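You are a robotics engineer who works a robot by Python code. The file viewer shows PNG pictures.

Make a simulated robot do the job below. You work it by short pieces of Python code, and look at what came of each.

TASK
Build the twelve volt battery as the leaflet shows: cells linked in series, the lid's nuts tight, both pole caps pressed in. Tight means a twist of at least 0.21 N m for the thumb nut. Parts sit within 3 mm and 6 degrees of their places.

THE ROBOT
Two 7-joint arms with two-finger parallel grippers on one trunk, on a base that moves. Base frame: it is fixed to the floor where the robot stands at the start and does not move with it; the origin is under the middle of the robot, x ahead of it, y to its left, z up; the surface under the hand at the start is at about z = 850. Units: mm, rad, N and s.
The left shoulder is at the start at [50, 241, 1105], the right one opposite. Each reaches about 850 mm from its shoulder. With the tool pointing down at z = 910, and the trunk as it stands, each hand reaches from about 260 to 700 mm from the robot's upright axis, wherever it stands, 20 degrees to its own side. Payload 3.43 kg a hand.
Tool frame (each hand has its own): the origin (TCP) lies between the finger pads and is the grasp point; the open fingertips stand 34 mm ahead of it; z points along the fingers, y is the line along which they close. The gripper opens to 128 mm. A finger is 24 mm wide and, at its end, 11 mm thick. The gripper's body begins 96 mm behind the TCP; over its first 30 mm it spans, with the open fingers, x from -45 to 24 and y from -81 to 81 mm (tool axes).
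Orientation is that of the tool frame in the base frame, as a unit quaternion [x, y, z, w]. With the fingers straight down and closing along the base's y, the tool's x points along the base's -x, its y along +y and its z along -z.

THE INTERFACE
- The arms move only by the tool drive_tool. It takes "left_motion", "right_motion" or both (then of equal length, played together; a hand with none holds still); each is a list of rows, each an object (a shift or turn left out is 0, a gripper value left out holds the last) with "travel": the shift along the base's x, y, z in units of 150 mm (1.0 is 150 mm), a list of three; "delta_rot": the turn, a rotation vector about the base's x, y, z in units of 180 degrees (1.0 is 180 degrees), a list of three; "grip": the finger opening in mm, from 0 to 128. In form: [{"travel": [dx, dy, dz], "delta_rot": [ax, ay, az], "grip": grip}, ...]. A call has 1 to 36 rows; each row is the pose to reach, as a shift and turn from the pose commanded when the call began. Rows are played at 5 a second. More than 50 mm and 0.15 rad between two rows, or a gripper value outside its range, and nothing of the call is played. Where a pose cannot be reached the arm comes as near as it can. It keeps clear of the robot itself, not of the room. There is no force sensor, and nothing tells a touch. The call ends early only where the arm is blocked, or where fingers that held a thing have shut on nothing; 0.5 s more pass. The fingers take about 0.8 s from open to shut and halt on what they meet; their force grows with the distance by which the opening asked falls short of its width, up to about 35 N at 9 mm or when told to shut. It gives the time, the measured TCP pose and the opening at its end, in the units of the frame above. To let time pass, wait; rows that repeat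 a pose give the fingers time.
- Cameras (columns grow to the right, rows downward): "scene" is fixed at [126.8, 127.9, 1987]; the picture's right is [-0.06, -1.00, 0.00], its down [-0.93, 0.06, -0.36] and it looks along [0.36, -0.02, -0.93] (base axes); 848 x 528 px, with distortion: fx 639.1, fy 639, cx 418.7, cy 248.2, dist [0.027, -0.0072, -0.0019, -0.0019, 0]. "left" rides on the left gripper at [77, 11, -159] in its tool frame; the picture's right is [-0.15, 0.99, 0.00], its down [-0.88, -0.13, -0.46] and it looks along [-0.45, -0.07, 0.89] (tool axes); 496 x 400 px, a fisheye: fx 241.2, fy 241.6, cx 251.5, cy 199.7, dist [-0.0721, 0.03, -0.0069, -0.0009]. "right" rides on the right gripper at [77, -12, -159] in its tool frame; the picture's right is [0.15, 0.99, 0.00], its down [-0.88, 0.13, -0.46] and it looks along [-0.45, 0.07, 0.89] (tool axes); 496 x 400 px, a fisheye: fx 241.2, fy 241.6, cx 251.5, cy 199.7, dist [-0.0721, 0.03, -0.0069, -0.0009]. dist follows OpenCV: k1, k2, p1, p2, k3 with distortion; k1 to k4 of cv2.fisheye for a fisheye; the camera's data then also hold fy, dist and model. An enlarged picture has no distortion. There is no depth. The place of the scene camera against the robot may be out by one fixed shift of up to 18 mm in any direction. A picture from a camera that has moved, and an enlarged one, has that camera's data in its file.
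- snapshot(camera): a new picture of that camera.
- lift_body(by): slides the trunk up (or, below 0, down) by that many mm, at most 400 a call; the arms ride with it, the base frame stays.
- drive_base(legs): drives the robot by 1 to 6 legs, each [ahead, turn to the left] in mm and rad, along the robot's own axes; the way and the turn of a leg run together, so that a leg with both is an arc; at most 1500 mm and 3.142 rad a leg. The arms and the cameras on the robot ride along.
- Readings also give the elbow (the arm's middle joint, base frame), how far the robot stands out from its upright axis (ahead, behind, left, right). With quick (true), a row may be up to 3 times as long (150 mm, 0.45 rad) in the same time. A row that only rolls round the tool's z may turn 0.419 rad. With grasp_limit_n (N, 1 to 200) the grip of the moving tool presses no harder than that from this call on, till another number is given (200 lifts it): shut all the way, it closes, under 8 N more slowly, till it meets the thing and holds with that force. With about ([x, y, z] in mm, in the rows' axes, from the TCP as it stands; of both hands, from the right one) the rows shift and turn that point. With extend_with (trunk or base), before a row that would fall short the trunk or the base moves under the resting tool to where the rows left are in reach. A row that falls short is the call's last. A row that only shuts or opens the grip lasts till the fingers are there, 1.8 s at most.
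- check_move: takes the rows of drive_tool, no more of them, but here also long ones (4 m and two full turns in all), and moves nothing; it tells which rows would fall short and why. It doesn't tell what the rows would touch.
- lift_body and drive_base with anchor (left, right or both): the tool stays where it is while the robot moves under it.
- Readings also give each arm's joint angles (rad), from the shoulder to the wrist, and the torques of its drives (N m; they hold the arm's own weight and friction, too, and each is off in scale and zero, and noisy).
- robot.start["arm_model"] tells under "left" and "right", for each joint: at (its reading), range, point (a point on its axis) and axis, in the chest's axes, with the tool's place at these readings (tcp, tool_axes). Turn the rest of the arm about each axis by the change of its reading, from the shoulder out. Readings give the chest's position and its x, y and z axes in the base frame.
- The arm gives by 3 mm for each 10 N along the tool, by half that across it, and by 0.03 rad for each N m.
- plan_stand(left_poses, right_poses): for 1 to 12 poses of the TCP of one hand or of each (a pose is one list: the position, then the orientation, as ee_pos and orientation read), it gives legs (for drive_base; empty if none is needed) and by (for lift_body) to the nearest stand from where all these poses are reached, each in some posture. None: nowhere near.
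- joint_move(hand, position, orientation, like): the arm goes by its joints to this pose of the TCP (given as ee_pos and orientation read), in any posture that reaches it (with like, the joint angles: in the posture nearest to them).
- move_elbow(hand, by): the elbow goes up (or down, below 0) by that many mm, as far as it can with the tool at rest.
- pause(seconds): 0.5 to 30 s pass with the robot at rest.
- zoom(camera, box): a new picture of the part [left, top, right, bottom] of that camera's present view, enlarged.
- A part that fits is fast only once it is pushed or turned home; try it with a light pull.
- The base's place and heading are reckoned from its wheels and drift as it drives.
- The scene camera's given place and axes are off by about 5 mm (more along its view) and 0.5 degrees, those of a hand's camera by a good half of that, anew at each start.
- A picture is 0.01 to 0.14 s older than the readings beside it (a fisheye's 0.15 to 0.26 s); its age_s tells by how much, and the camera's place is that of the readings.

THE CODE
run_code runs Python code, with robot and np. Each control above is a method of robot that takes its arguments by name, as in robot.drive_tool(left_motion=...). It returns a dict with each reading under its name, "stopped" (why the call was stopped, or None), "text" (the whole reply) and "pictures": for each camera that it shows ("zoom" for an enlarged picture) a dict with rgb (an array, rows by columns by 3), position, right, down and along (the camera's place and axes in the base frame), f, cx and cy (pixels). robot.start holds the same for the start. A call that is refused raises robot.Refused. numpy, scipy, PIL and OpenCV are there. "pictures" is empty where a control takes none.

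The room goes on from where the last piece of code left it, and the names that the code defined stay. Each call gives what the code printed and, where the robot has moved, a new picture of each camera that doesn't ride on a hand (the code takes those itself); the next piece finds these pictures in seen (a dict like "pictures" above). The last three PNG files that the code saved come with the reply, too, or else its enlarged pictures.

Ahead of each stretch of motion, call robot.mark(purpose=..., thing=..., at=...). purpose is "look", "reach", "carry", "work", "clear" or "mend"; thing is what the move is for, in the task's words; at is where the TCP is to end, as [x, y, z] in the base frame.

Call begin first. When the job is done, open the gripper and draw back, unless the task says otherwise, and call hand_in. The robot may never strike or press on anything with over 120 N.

Request:
begin()

```text
The code runs in /workdir/runs/start0.
clock: 0.0
left_ee_pos: [328.9, 177.1, 1221.1]
left_orientation: [0.0, 1.0, 0.0, -0.001]
left_gripper_width: 127.9
left_joint angles: [2.522, 0.642, -1.641, 1.6, 2.398, -2.011, 1.126]
left_joint torques: [8.17, -2.65, 5.11, -4.32, 0.22, -0.04, -0.12]
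left_elbow: [201.8, 411.1, 1318.2]
right_ee_pos: [290.8, -91.7, 1130.5]
right_orientation: [0.0, 1.0, 0.0, 0.0]
right_gripper_width: 127.7
right_joint angles: [1.983, 0.443, -1.087, 1.908, -0.942, 2.011, -1.438]
right_joint torques: [10.3, 0.52, 4.91, -2.49, 0.1, 0.01, 0.03]
right_elbow: [309.4, -357.6, 1229.7]
trunk travel left (down, up): [-276.0, 125.0]
robot x, y, heading: [-0.4, 4.9, -0.0]
stands out: [374.0, 280.0, 475.0, 425.0]
chest position: [-0.3, -0.3, 1105.4]
chest axes: [[1.0, 0.0, 0.0], [0.0, 1.0, 0.0], [0.0, 0.0, 1.0]]
at 0 s; pictures: scene
```

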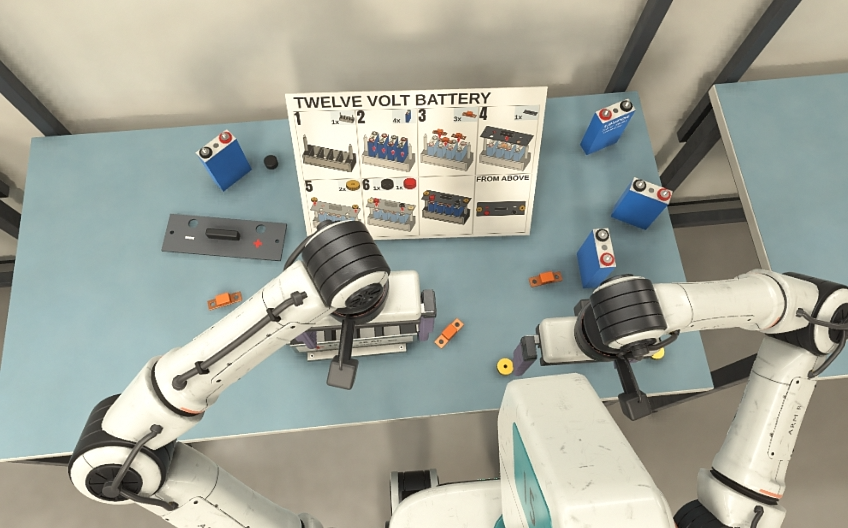

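```python
from PIL import Image
import json
print(robot.start.keys())
def save(p,name):
    Image.fromarray(p['rgb']).save(name)
r=robot.zoom(camera='scene',box=[280,80,555,245]); print(r['text']); z=r['pictures']['zoom']; print(z['rgb'].shape, {k:v for k,v in z.items() if k!='rgb'}); save(z,'a.png')
r=robot.snapshot(camera='left'); save(r['pictures']['left'],'b.png'); print({k:v for k,v in r['pictures']['left'].items() if k!='rgb'})
r=robot.snapshot(camera='right'); save(r['pictures']['right'],'c.png')
print(robot.start['arm_model'])
print({k:v for k,v in robot.start['pictures']['scene'].items() if k!='rgb'})
```

```text
dict_keys(['stopped', 'text', 'clock', 'left_ee_pos', 'left_orientation', 'left_gripper_width', 'left_joint angles', 'left_joint torques', 'left_elbow', 'right_ee_pos', 'right_orientation', 'right_gripper_width', 'right_joint angles', 'right_joint torques', 'right_elbow', 'trunk travel left (down, up)', 'robot x, y, heading', 'stands out', 'chest position', 'chest axes', 'pictures', 'arm_model'])
3.09 times; it has an f, cx and cy of its own
(527, 848, 3) {'position': array([ 126.8,  127.9, 1987. ]), 'right': array([-0.0646, -0.9979,  0.    ]), 'down': array([-0.9314,  0.0603, -0.3589]), 'along': array([ 0.3582, -0.0232, -0.9334]), 'f': 1972.8, 'cx': 427.0, 'cy': 526.9, 'age_s': 0.022}
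{'position': array([ 250.8,  188.8, 1379.8]), 'right': array([ 0.1464,  0.9893, -0.003 ]), 'down': array([ 0.8816, -0.129 ,  0.454 ]), 'along': array([ 0.4488, -0.0691, -0.891 ]), 'f': 241.2, 'cx': 251.5, 'cy': 199.7, 'fy': 241.6, 'dist': array([-0.0721,  0.03  , -0.0069, -0.0009]), 'model': 'fisheye', 'age_s': 0.2}
{'left': {'at': [2.52235, 0.64193, -1.64061, 1.60082, 2.39896, -2.0101, 1.12609], 'range': [[-1.15192, 2.96706], [-0.40143, 2.56563], [-2.56563, 2.56563], [0.03491, 2.51327], [-2.86234, 2.86234], [-2.00713, 2.00713], [-3.00197, 3.00197]], 'point': [[50.0, 176.7, 0.0], [50.0, 241.1, 0.0], [93.2, 296.8, 60.7], [202.2, 410.8, 211.1], [249.1, 343.9, 265.3], [328.5, 177.3, 352.2], [328.5, 177.2, 297.2]], 'axis': [[0.0, -1.0, 0.0], [-0.8143, 0.0, 0.5804], [-0.4649, -0.5987, -0.6522], [0.7881, 0.0559, -0.6131], [-0.3894, 0.8166, -0.4261], [-0.903, -0.4297, 0.0017], [0.0011, 0.0016, 1.0]], 'slides': [False, False, False, False, False, False, False], 'tcp': [328.3, 176.9, 116.2], 'tool_axes': [[-1.0, 0.0005, 0.0011], [0.0005, 1.0, -0.0016], [-0.0011, -0.0016, -1.0]]}, 'right': {'at': [1.98234, 0.44296, -1.08786, 1.90747, -0.94248, 2.00992, -1.43728], 'range': [[-1.15192, 2.96706], [-0.40143, 2.56563], [-2.56563, 2.56563], [0.03491, 2.51327], [-2.86234, 2.86234], [-2.00713, 2.00713], [-3.00197, 3.00197]], 'point': [[50.0, -176.8, 0.0], [50.0, -241.2, 0.0], [127.0, -281.0, 33.6], [309.9, -358.0, 123.6], [315.1, -274.7, 175.1], [290.5, -91.8, 262.0], [290.5, -91.8, 207.0]], 'axis': [[0.0, -1.0, 0.0], [0.4001, 0.0, -0.9165], [0.828, -0.4286, 0.3615], [-0.5367, -0.4196, 0.732], [-0.1205, 0.8968, 0.4257], [-0.9911, -0.1331, -0.0001], [0.0001, 0.0006, -1.0]], 'slides': [False, False, False, False, False, False, False], 'tcp': [290.5, -91.6, 26.0], 'tool_axes': [[-1.0, 0.0, -0.0001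], [0.0, 1.0, 0.0006], [0.0001, 0.0006, -1.0]]}}
{'position': array([ 126.8,  127.9, 1987. ]), 'right': array([-0.0646, -0.9979,  0.    ]), 'down': array([-0.9314,  0.0603, -0.3589]), 'along': array([ 0.3582, -0.0232, -0.9334]), 'f': 639.1, 'cx': 418.7, 'cy': 248.2, 'fy': 639.0, 'dist': array([ 0.027 , -0.0072, -0.0019, -0.0019,  0.    ]), 'model': 'radial', 'age_s': 0.022}
at 0 s; pictures: a.png, b.png, c.png
```

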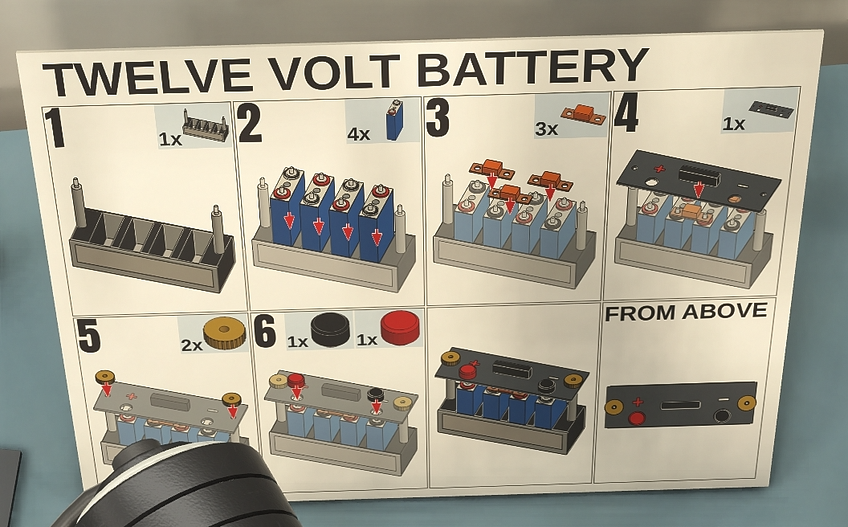

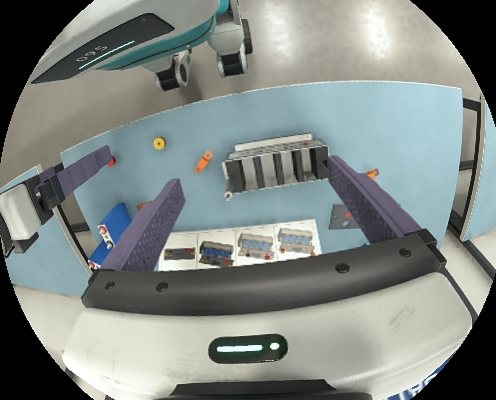

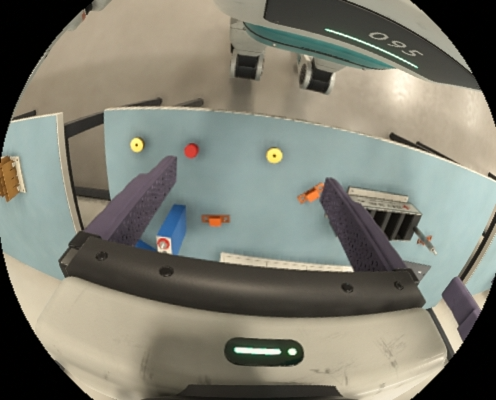

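```python
def zm(cam,box,name,scale=1):
    r=robot.zoom(camera=cam,box=box); z=r['pictures']['zoom']
    im=Image.fromarray(z['rgb'])
    if scale!=1: im=im.resize((int(im.width*scale),int(im.height*scale)),Image.LANCZOS)
    im.save(name); return z
zm('scene',[352,105,425,180],'a.png',1.5)
zm('scene',[413,105,486,180],'b.png',1.5)
zm('scene',[470,105,543,180],'c.png',1.5)
```

```text
at 0 s; pictures: a.png, b.png, c.png
```

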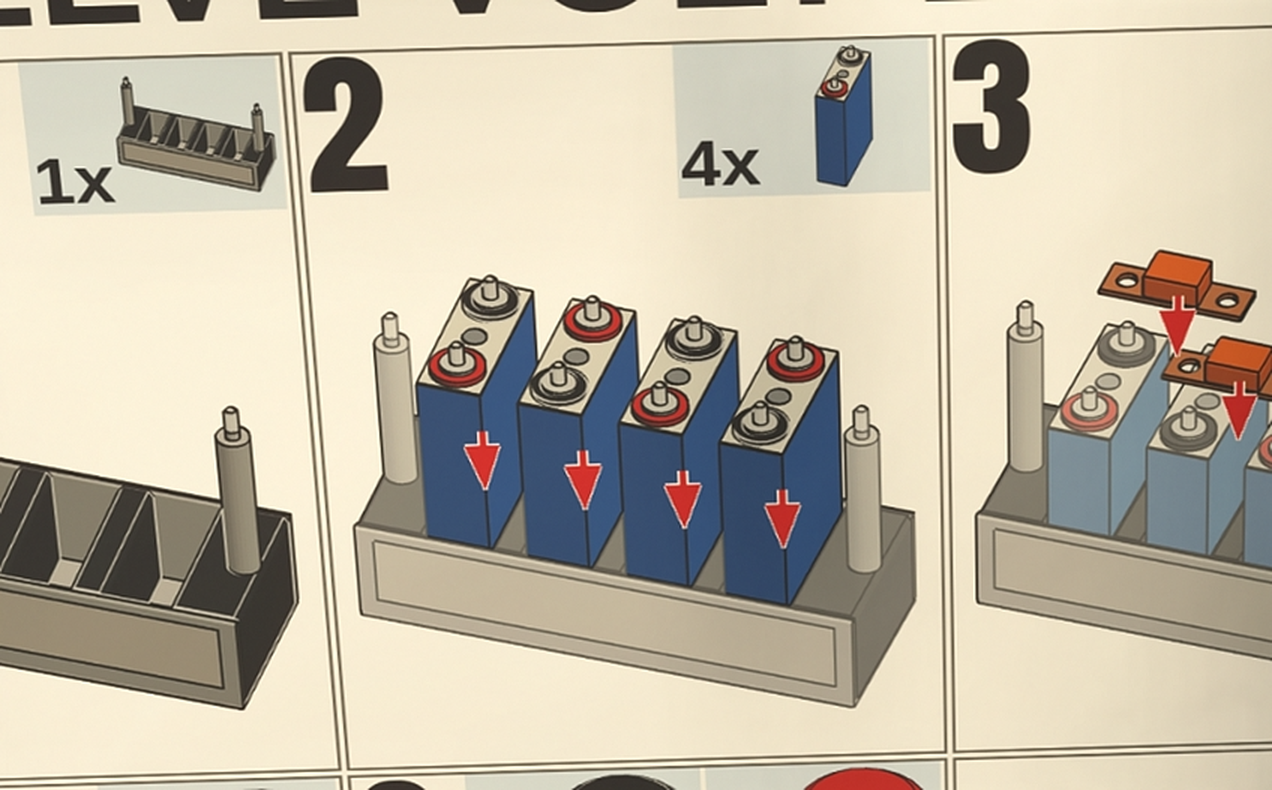

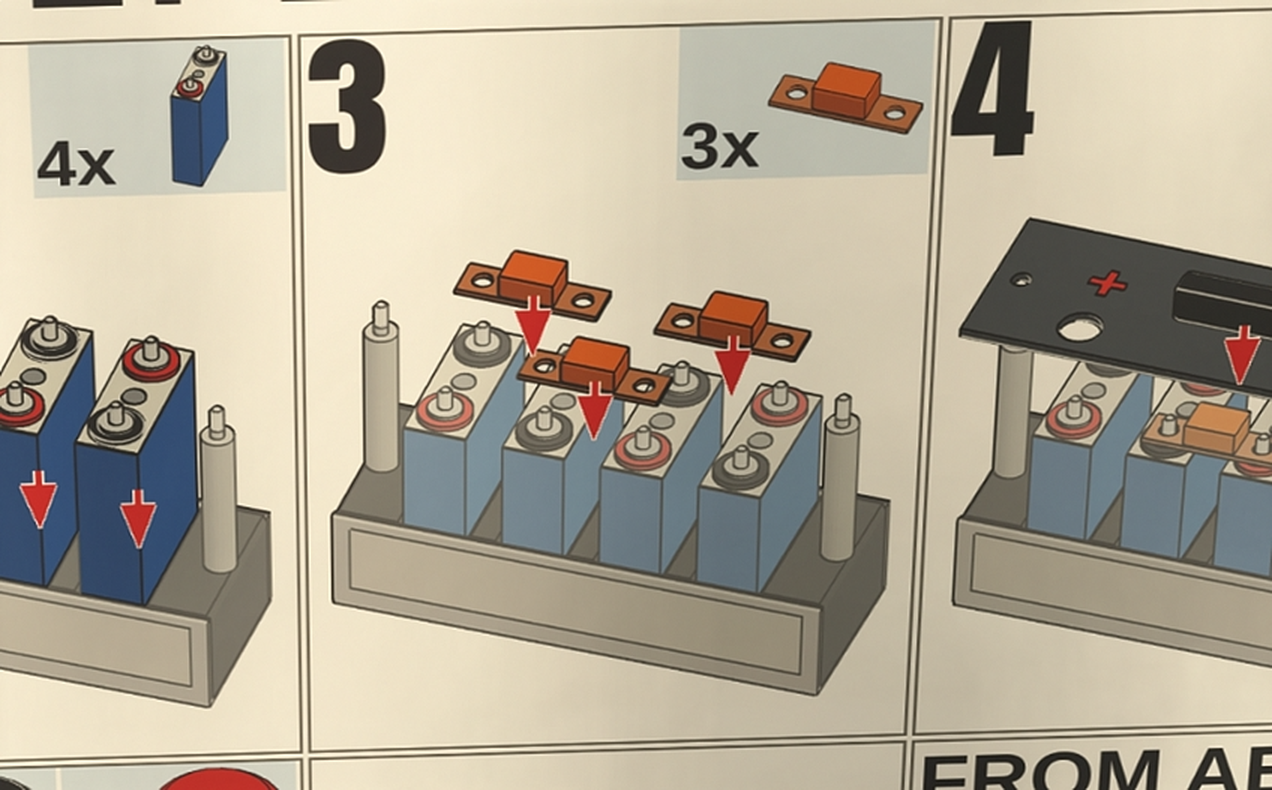

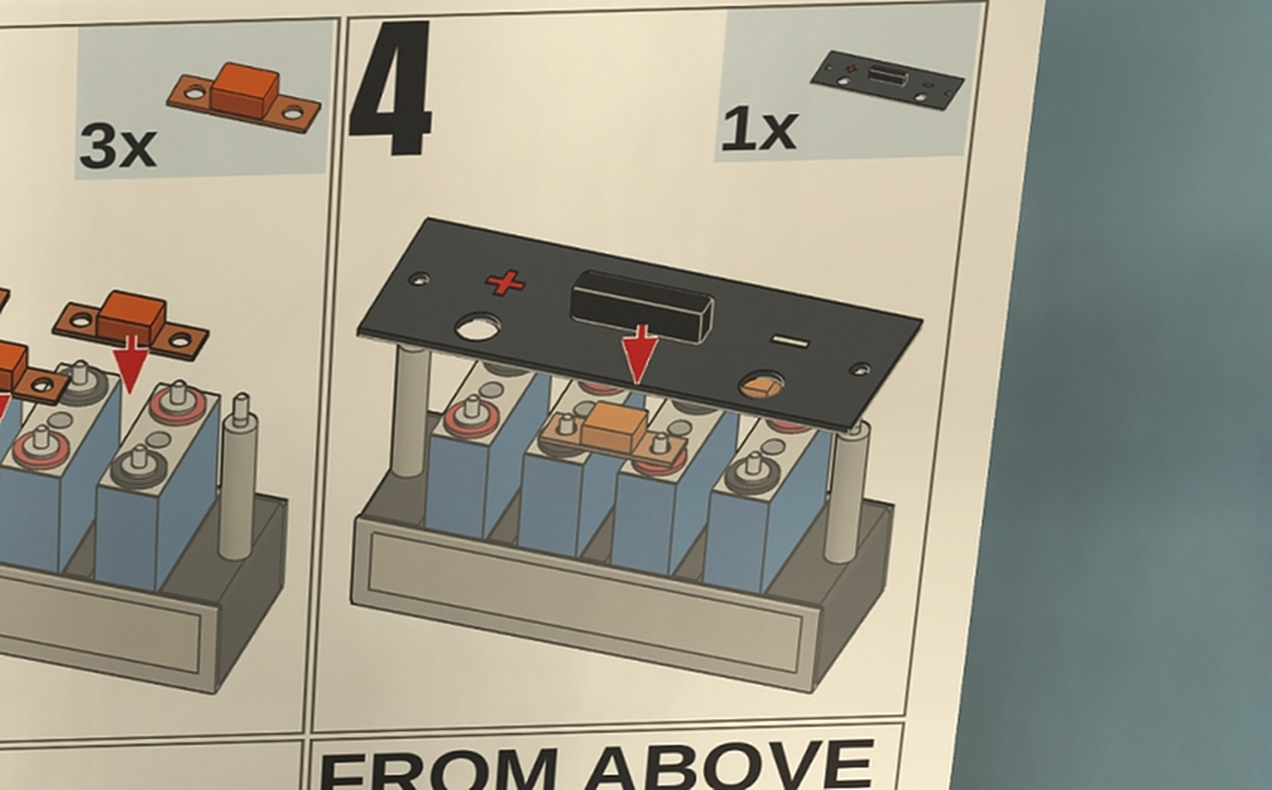

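```python
zm('scene',[292,105,365,180],'a.png',1.5)
zm('scene',[352,170,480,242],'b.png',1.5)
zm('scene',[470,170,543,242],'c.png',1.5)
```

```text
at 0 s; pictures: a.png, b.png, c.png
```

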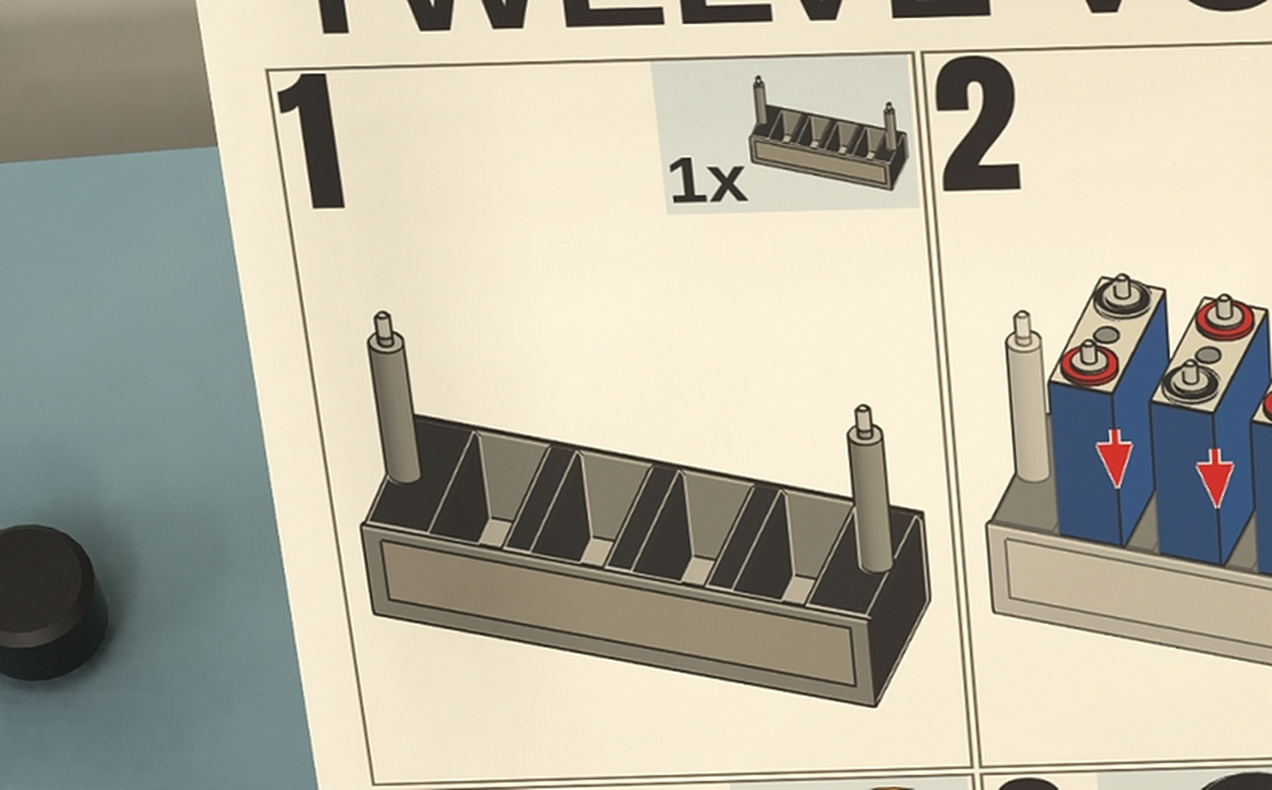

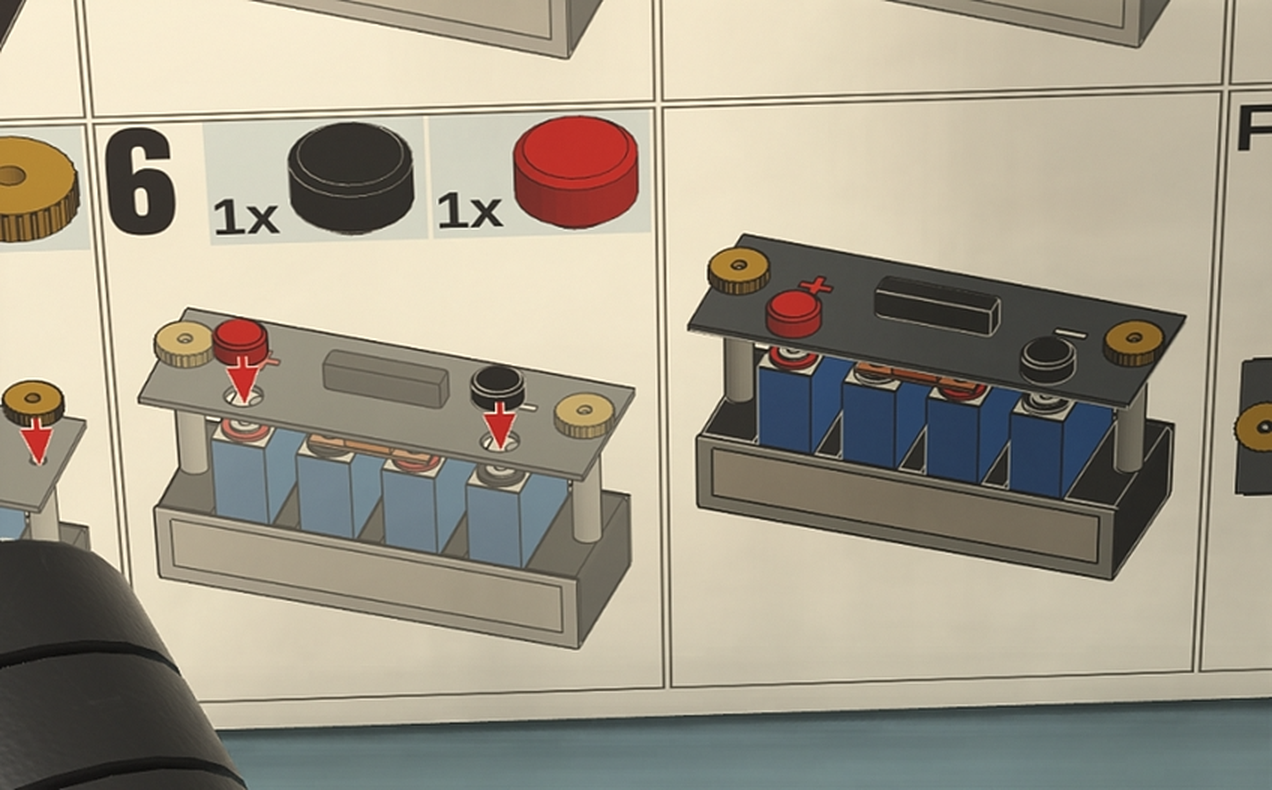

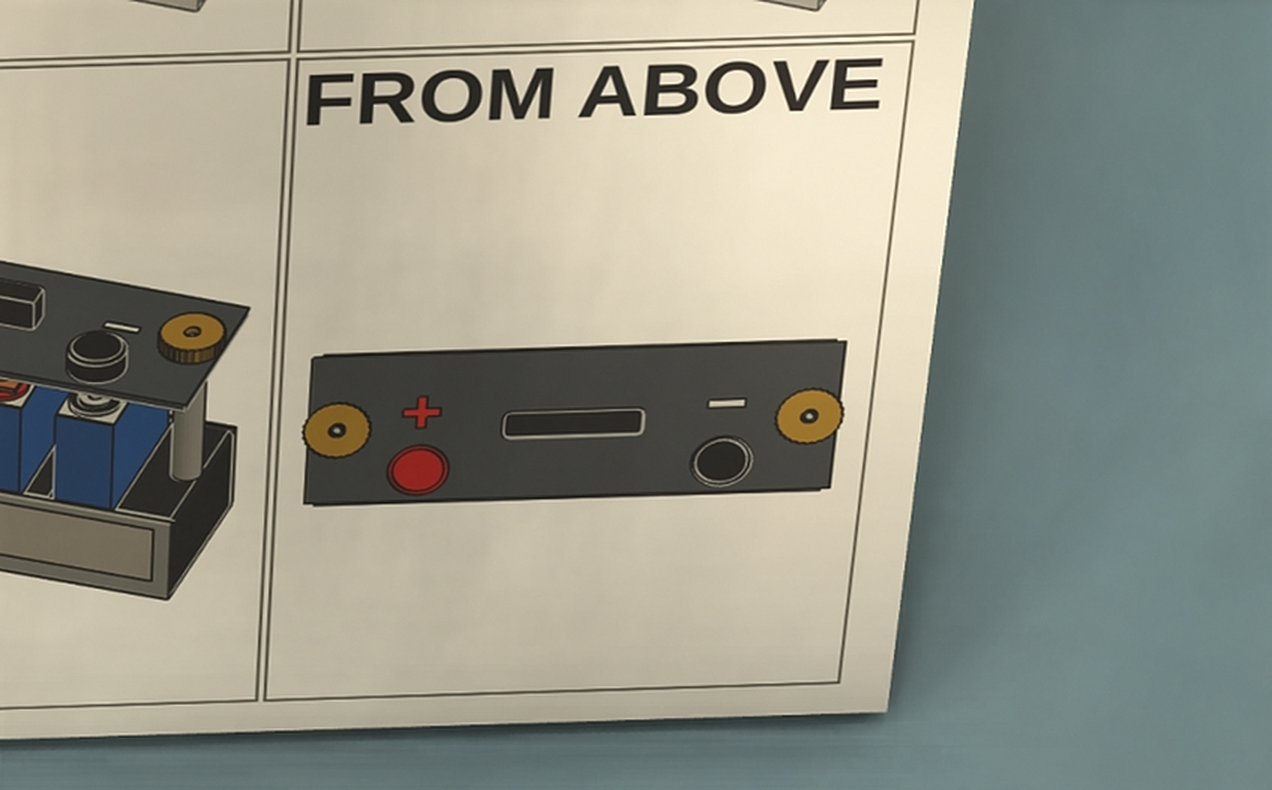

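```python
zL0=zm('left',[205,115,345,215],'a.png',2)
zS0=zm('scene',[280,280,450,385],'b.png',1.5)
zR0=zm('right',[330,170,450,265],'c.png',2)
print(zL0['rgb'].shape)
```

```text
(496, 496, 3)
at 0 s; pictures: a.png, b.png, c.png
```

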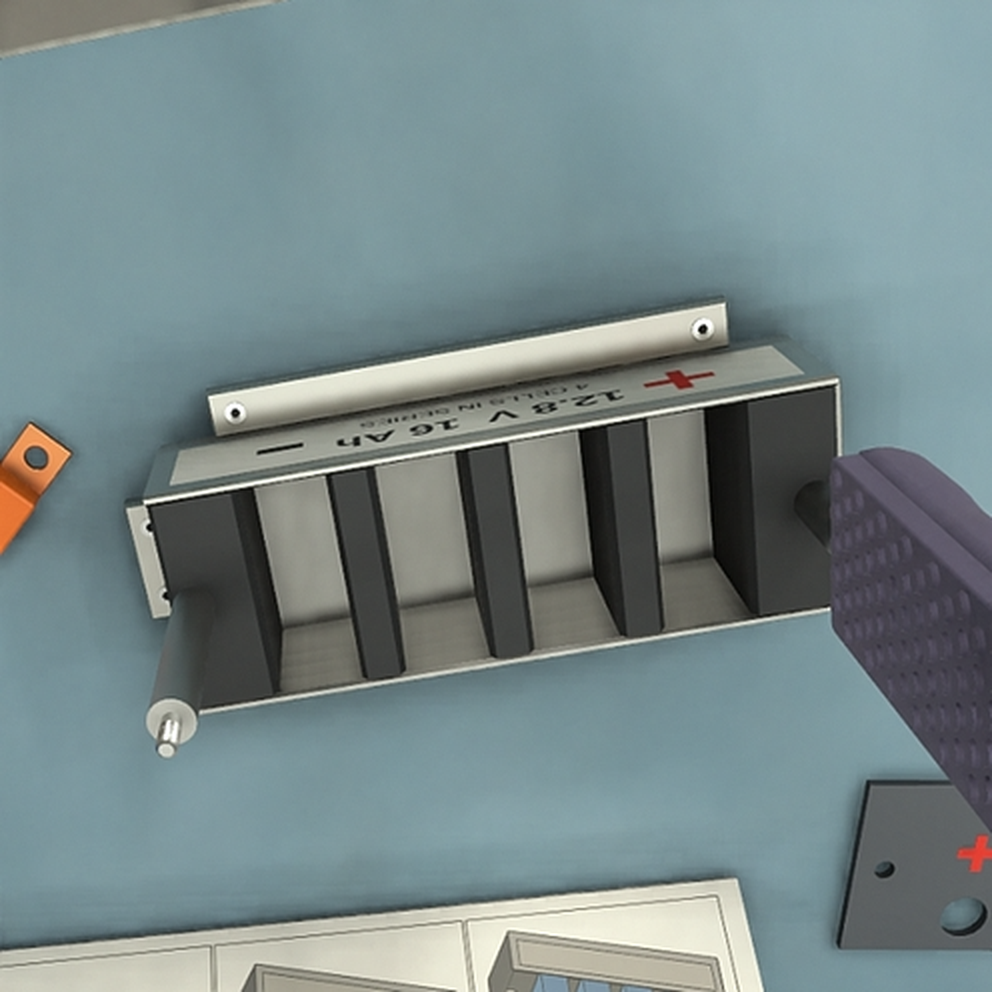

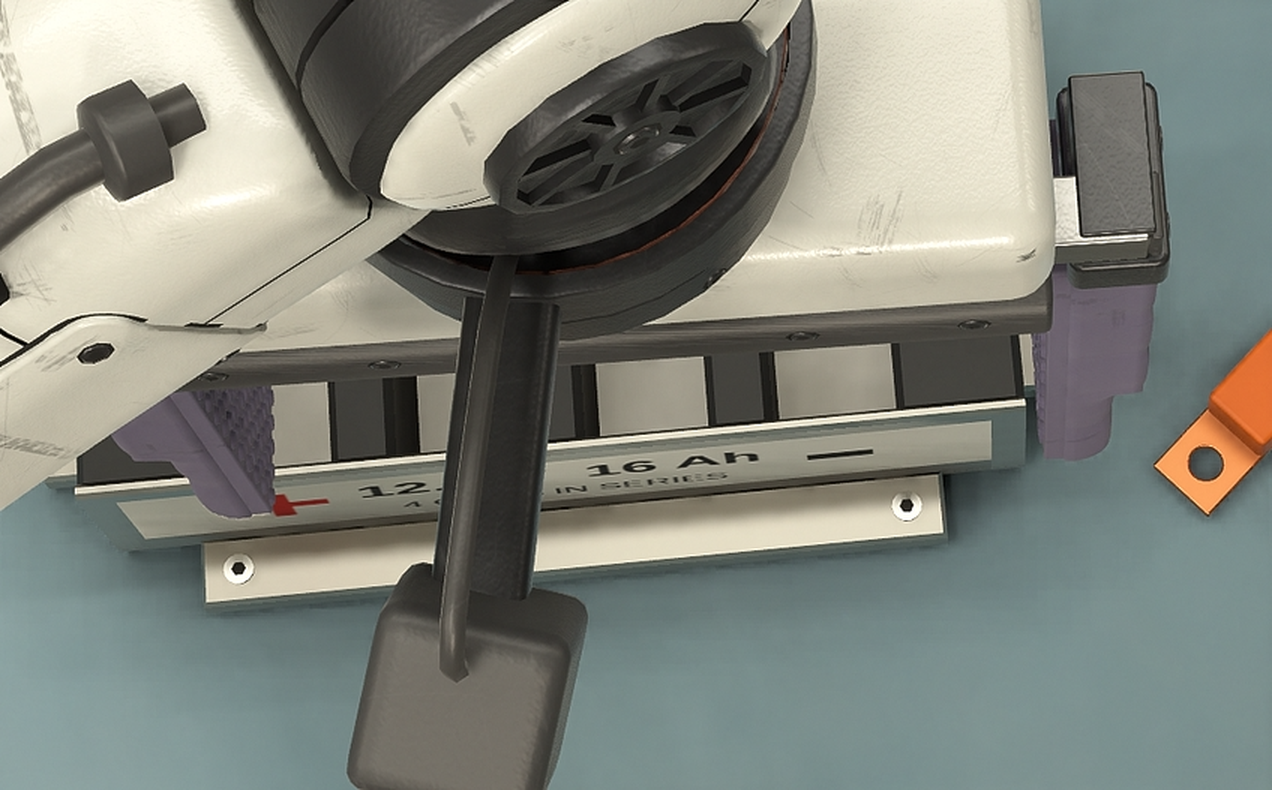

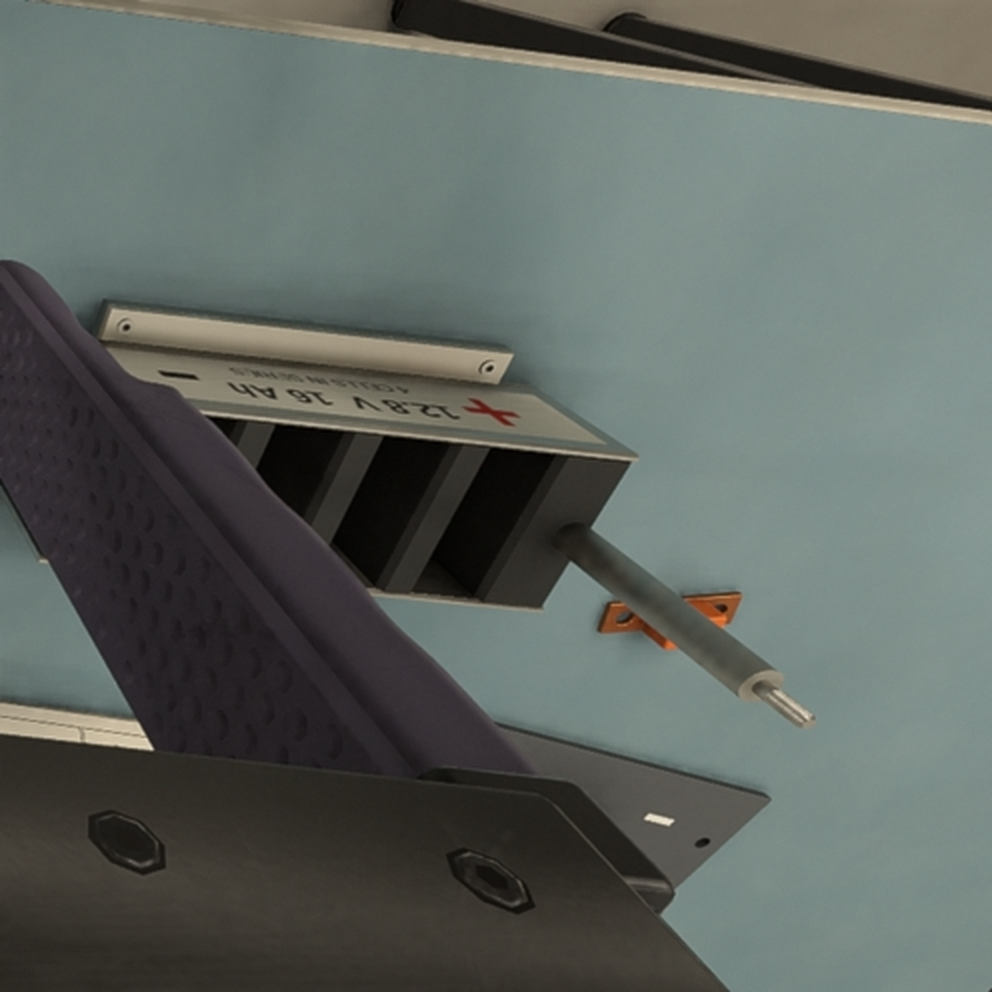

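```python
zA=zm('scene',[170,115,310,202],'a.png',1.5)
zB=zm('scene',[150,200,320,320],'b.png',1.5)
zC=zm('scene',[520,90,700,300],'c.png',1.5)
```

```text
at 0 s; pictures: a.png, b.png, c.png
```

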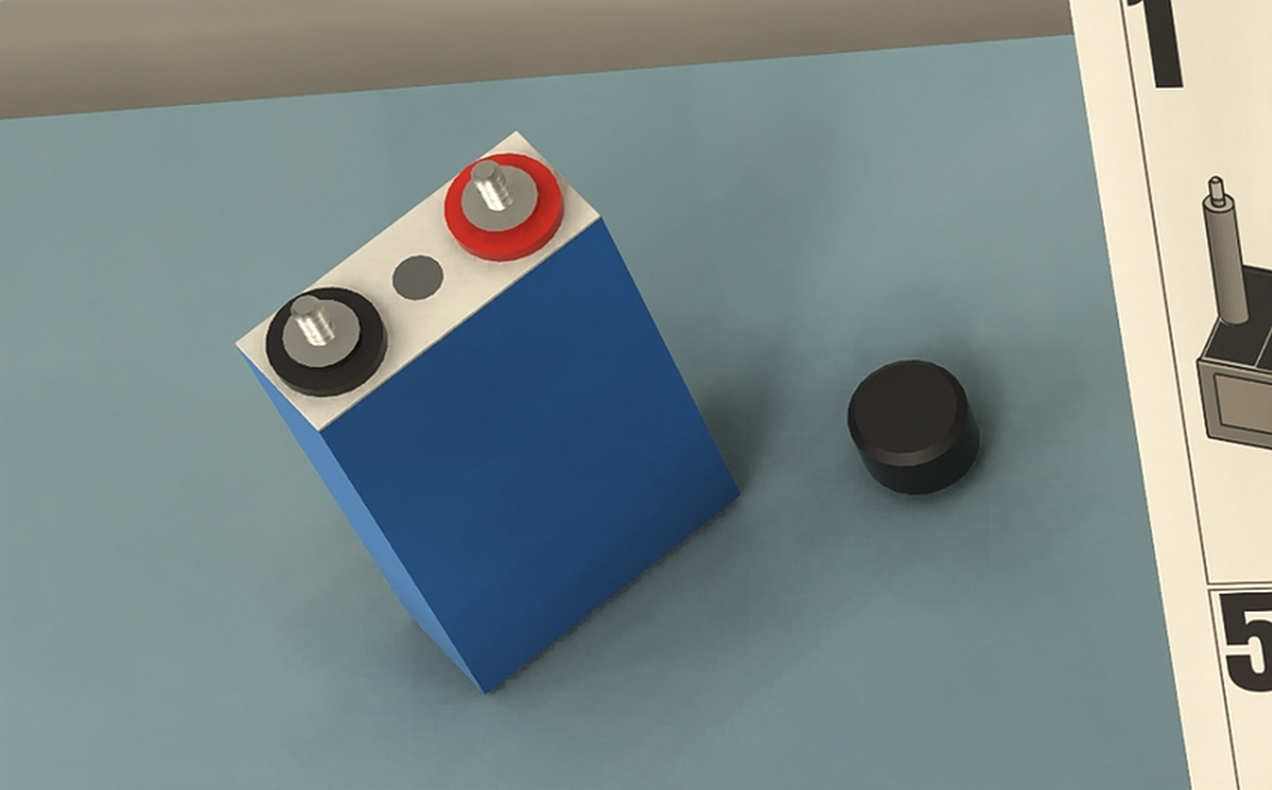

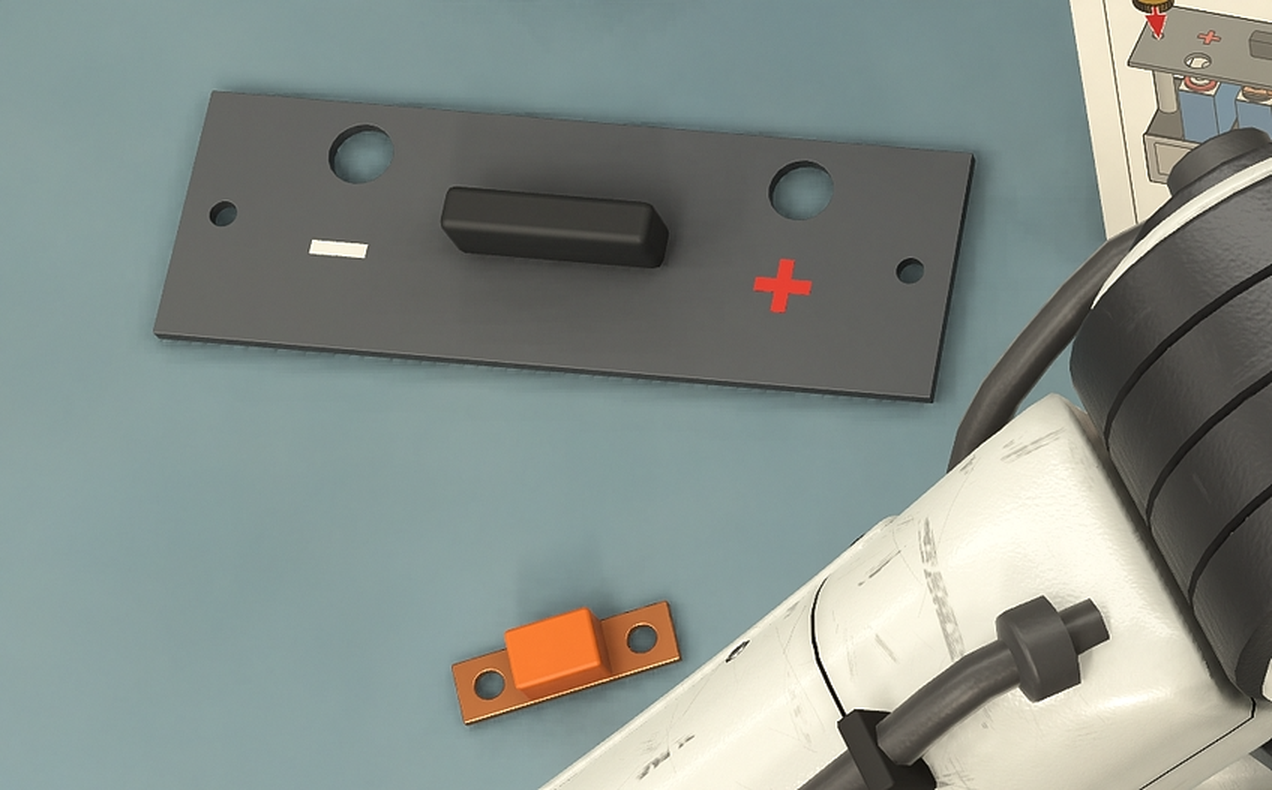

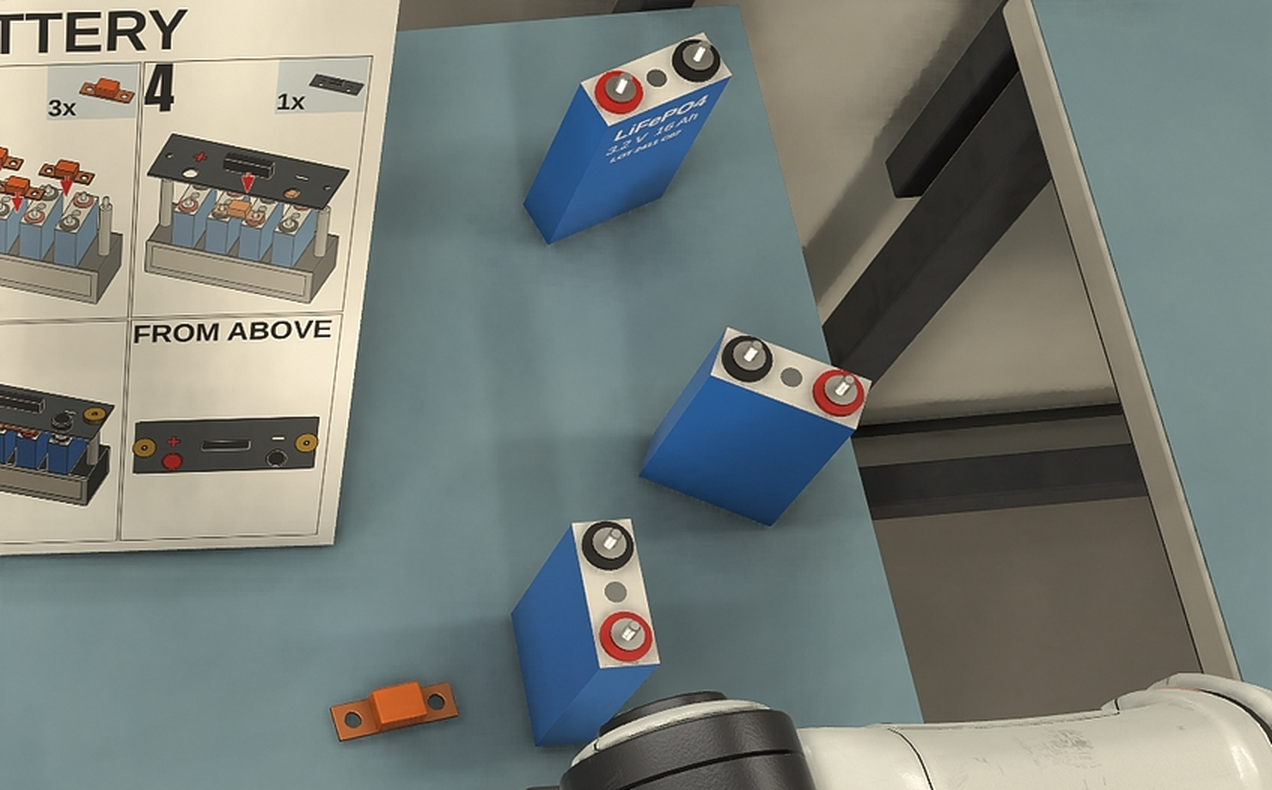

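```python
import cv2
from scipy.spatial.transform import Rotation as Rot
from scipy.optimize import least_squares
np.set_printoptions(precision=2,suppress=True,linewidth=160)
def axes(p): 
    M=np.array([p['right'],p['down'],p['along']]).T
    U,_,Vt=np.linalg.svd(M); return U@Vt
def camray(p,u,v,s=1):
    u=(u+0.5)/s-0.5; v=(v+0.5)/s-0.5
    K=np.array([[p['f'],0,p['cx']],[0,p.get('fy',p['f']),p['cy']],[0,0,1.]])
    pt=np.array([[[u,v]]],float)
    if p.get('model')=='fisheye': x,y=cv2.fisheye.undistortPoints(pt,K,np.array(p['dist']))[0,0]
    elif p.get('model')=='radial': x,y=cv2.undistortPoints(pt,K,np.array(p['dist']))[0,0]
    else: x,y=(u-p['cx'])/p['f'],(v-p['cy'])/p['f']
    d=np.array([x,y,1.]); return d/np.linalg.norm(d)
def ray(p,u,v,s=1):
    return np.array(p['position'],float), axes(p)@camray(p,u,v,s)
def onz(p,u,v,z,s=1):
    o,d=ray(p,u,v,s); return o+d*(z-o[2])/d[2]
def tri(rs):
    A=np.zeros((3,3));b=np.zeros(3)
    for o,d in rs:
        M=np.eye(3)-np.outer(d,d);A+=M;b+=M@o
    x=np.linalg.solve(A,b)
    return x,[round(float(np.linalg.norm(np.cross(x-o,d))),2) for o,d in rs]
for z in (zL0,zR0,zA): print({k:v for k,v in z.items() if k!='rgb'})
print('screw+',tri([ray(zL0,703,328,2),ray(zR0,489,367,2)]),onz(zS0,238,568,856,1.5))
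print('screw-',tri([ray(zL0,235,412,2),ray(zR0,125,327,2)]),onz(zS0,906,505,856,1.5))
print('corner+',tri([ray(zL0,839,379,2),ray(zR0,638,457,2)]),onz(zS0,75,493,900,1.5))
# cell A
b=onz(zA,486,693,850,1.5); b2=onz(zA,740,493,850,1.5); print(b,b2,np.linalg.norm(b-b2))
for z in (940,950,960,970): print(z,onz(zA,319,430,z,1.5),onz(zA,601,215,z,1.5),onz(zA,236,344,z,1.5),onz(zA,517,131,z,1.5))
print('lid',[onz(zB,*q,854,1.5) for q in [(213,91),(973,154),(932,397),(154,332),(223,213),(910,270),(361,153),(801,190)]])
print('link',[onz(zB,*q,852,1.5) for q in [(452,665),(667,601),(681,657),(465,722),(489,683),(641,638)]])
```

```text
{'position': array([ 250.8,  188.8, 1379.8]), 'right': array([ 0.15,  0.99, -0.  ]), 'down': array([ 0.88, -0.13,  0.45]), 'along': array([ 0.45, -0.07, -0.89]), 'f': 771.0, 'cx': 159.0, 'cy': 374.0, 'age_s': 0.2}
{'position': array([ 212.7, -101.4, 1289.6]), 'right': array([-0.15,  0.99,  0.  ]), 'down': array([0.88, 0.13, 0.46]), 'along': array([ 0.45,  0.07, -0.89]), 'f': 570.7, 'cx': -194.8, 'cy': 184.0, 'age_s': 0.181}
{'position': array([ 126.8,  127.9, 1987. ]), 'right': array([-0.06, -1.  ,  0.  ]), 'down': array([-0.93,  0.06, -0.36]), 'along': array([ 0.36, -0.02, -0.93]), 'f': 3874.0, 'cx': 1500.8, 'cy': 804.1, 'age_s': 0.022}
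screw+ (array([375.87, 297.59, 860.57]), [0.11, 0.11]) [368.6  302.57 856.  ]
screw- (array([380.86, 139.26, 860.02]), [0.39, 0.39]) [373.46 143.35 856.  ]
corner+ (array([385.1 , 327.34, 910.99]), [0.09, 0.09]) [378.98 333.05 900.  ]
[706.98 474.25 850.  ] [752.41 420.64 850.  ] 70.27347112221294
940 [722.9  483.37 940.  ] [769.58 427.96 940.  ] [743.99 501.41 940.  ] [790.82 446.13 940.  ]
950 [717.21 479.97 950.  ] [763.44 425.1  950.  ] [738.1  497.84 950.  ] [784.48 443.09 950.  ]
960 [711.51 476.58 960.  ] [757.31 422.23 960.  ] [732.2  494.27 960.  ] [778.13 440.05 960.  ]
970 [705.82 473.18 970.  ] [751.17 419.37 970.  ] [726.31 490.7  970.  ] [771.79 437.01 970.  ]
lid [array([663.61, 572.94, 854.  ]), array([628.95, 349.65, 854.  ]), array([553.92, 360.66, 854.  ]), array([588.33, 584.28, 854.  ]), array([624.33, 567.17, 854.  ]), array([593.53, 367.51, 854.  ]), array([640.84, 528.28, 854.  ]), array([620.75, 399.58, 854.  ])]
link [array([483.38, 494.05, 852.  ]), array([498.27, 434.7 , 852.  ]), array([481.58, 430.21, 852.  ]), array([466.58, 489.56, 852.  ]), array([477.46, 483.46, 852.  ]), array([487.86, 441.59, 852.  ])]
at 0 s; pictures: none, as the robot has not moved
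```

```python
zL1=zm('left',[145,115,225,195],'a.png',2)
zR1=zm('right',[255,135,335,215],'b.png',2)
zS1=zm('scene',[405,300,546,388],'c.png',1.5)
```

```text
at 0 s; pictures: a.png, b.png, c.png
```

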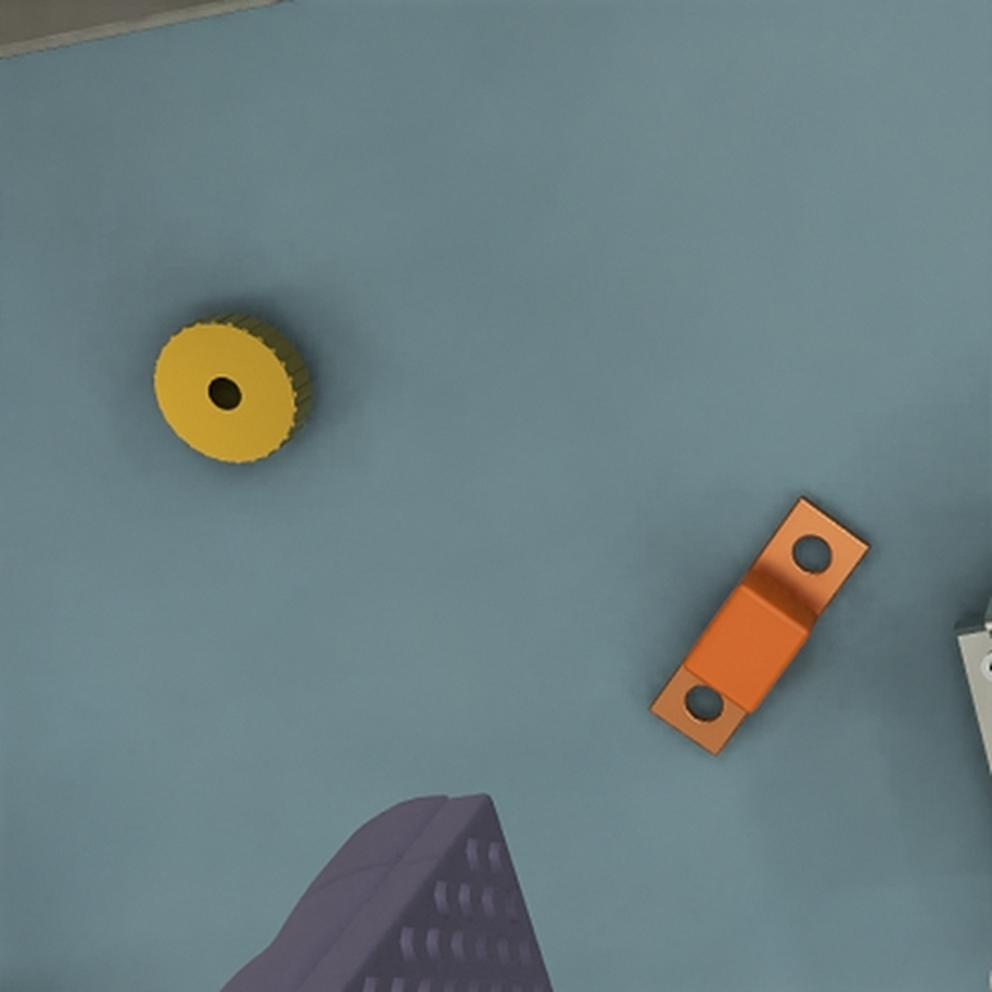

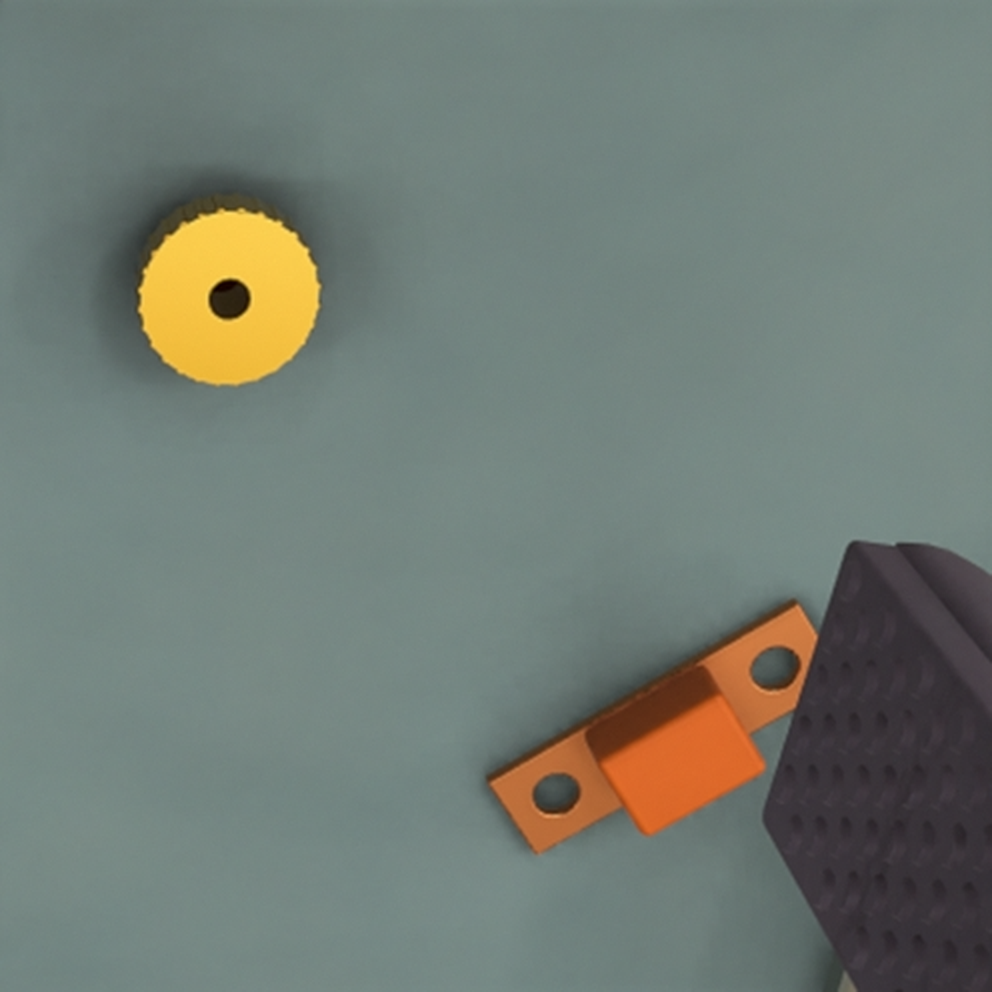

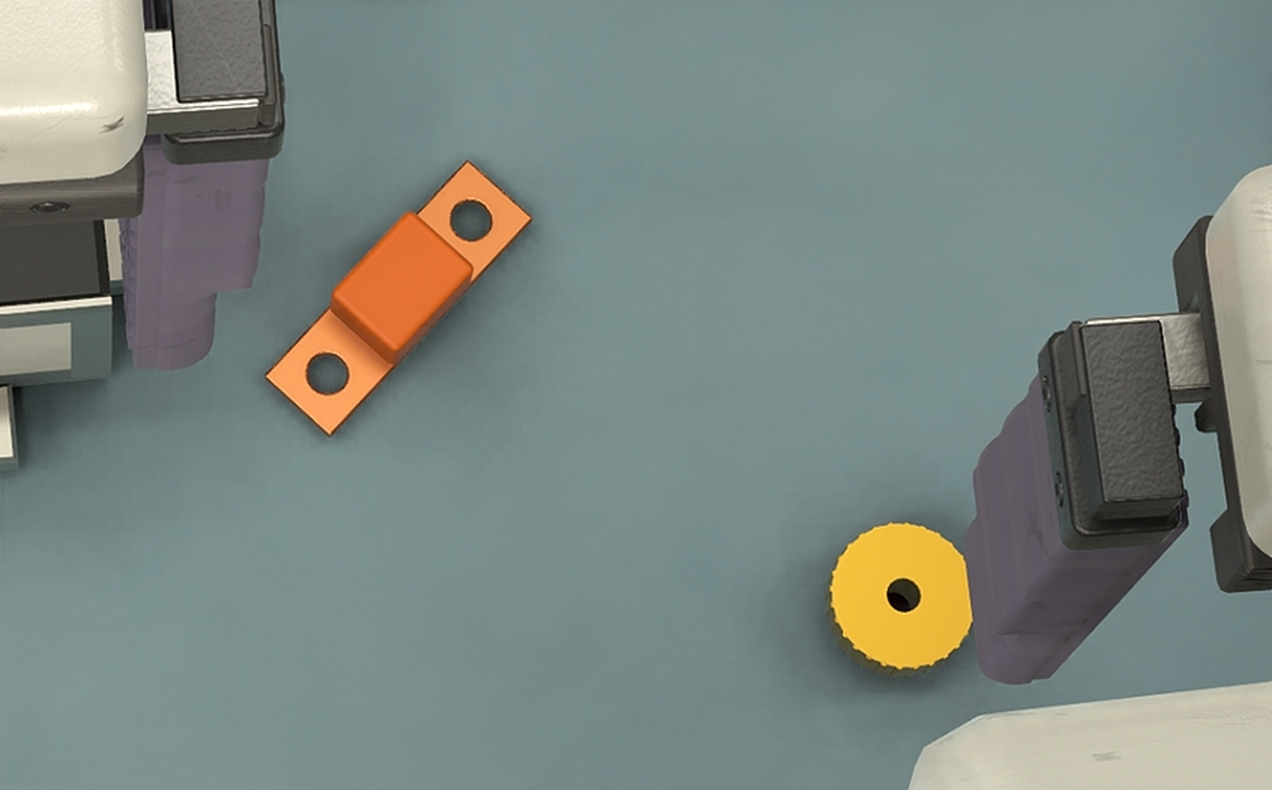

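```python
zR2=zm('right',[145,180,240,270],'a.png',2)
zR3=zm('right',[120,110,210,190],'b.png',2)
zS2=zm('scene',[510,215,651,303],'c.png',1.5)
```

```text
at 0 s; pictures: a.png, b.png, c.png
```

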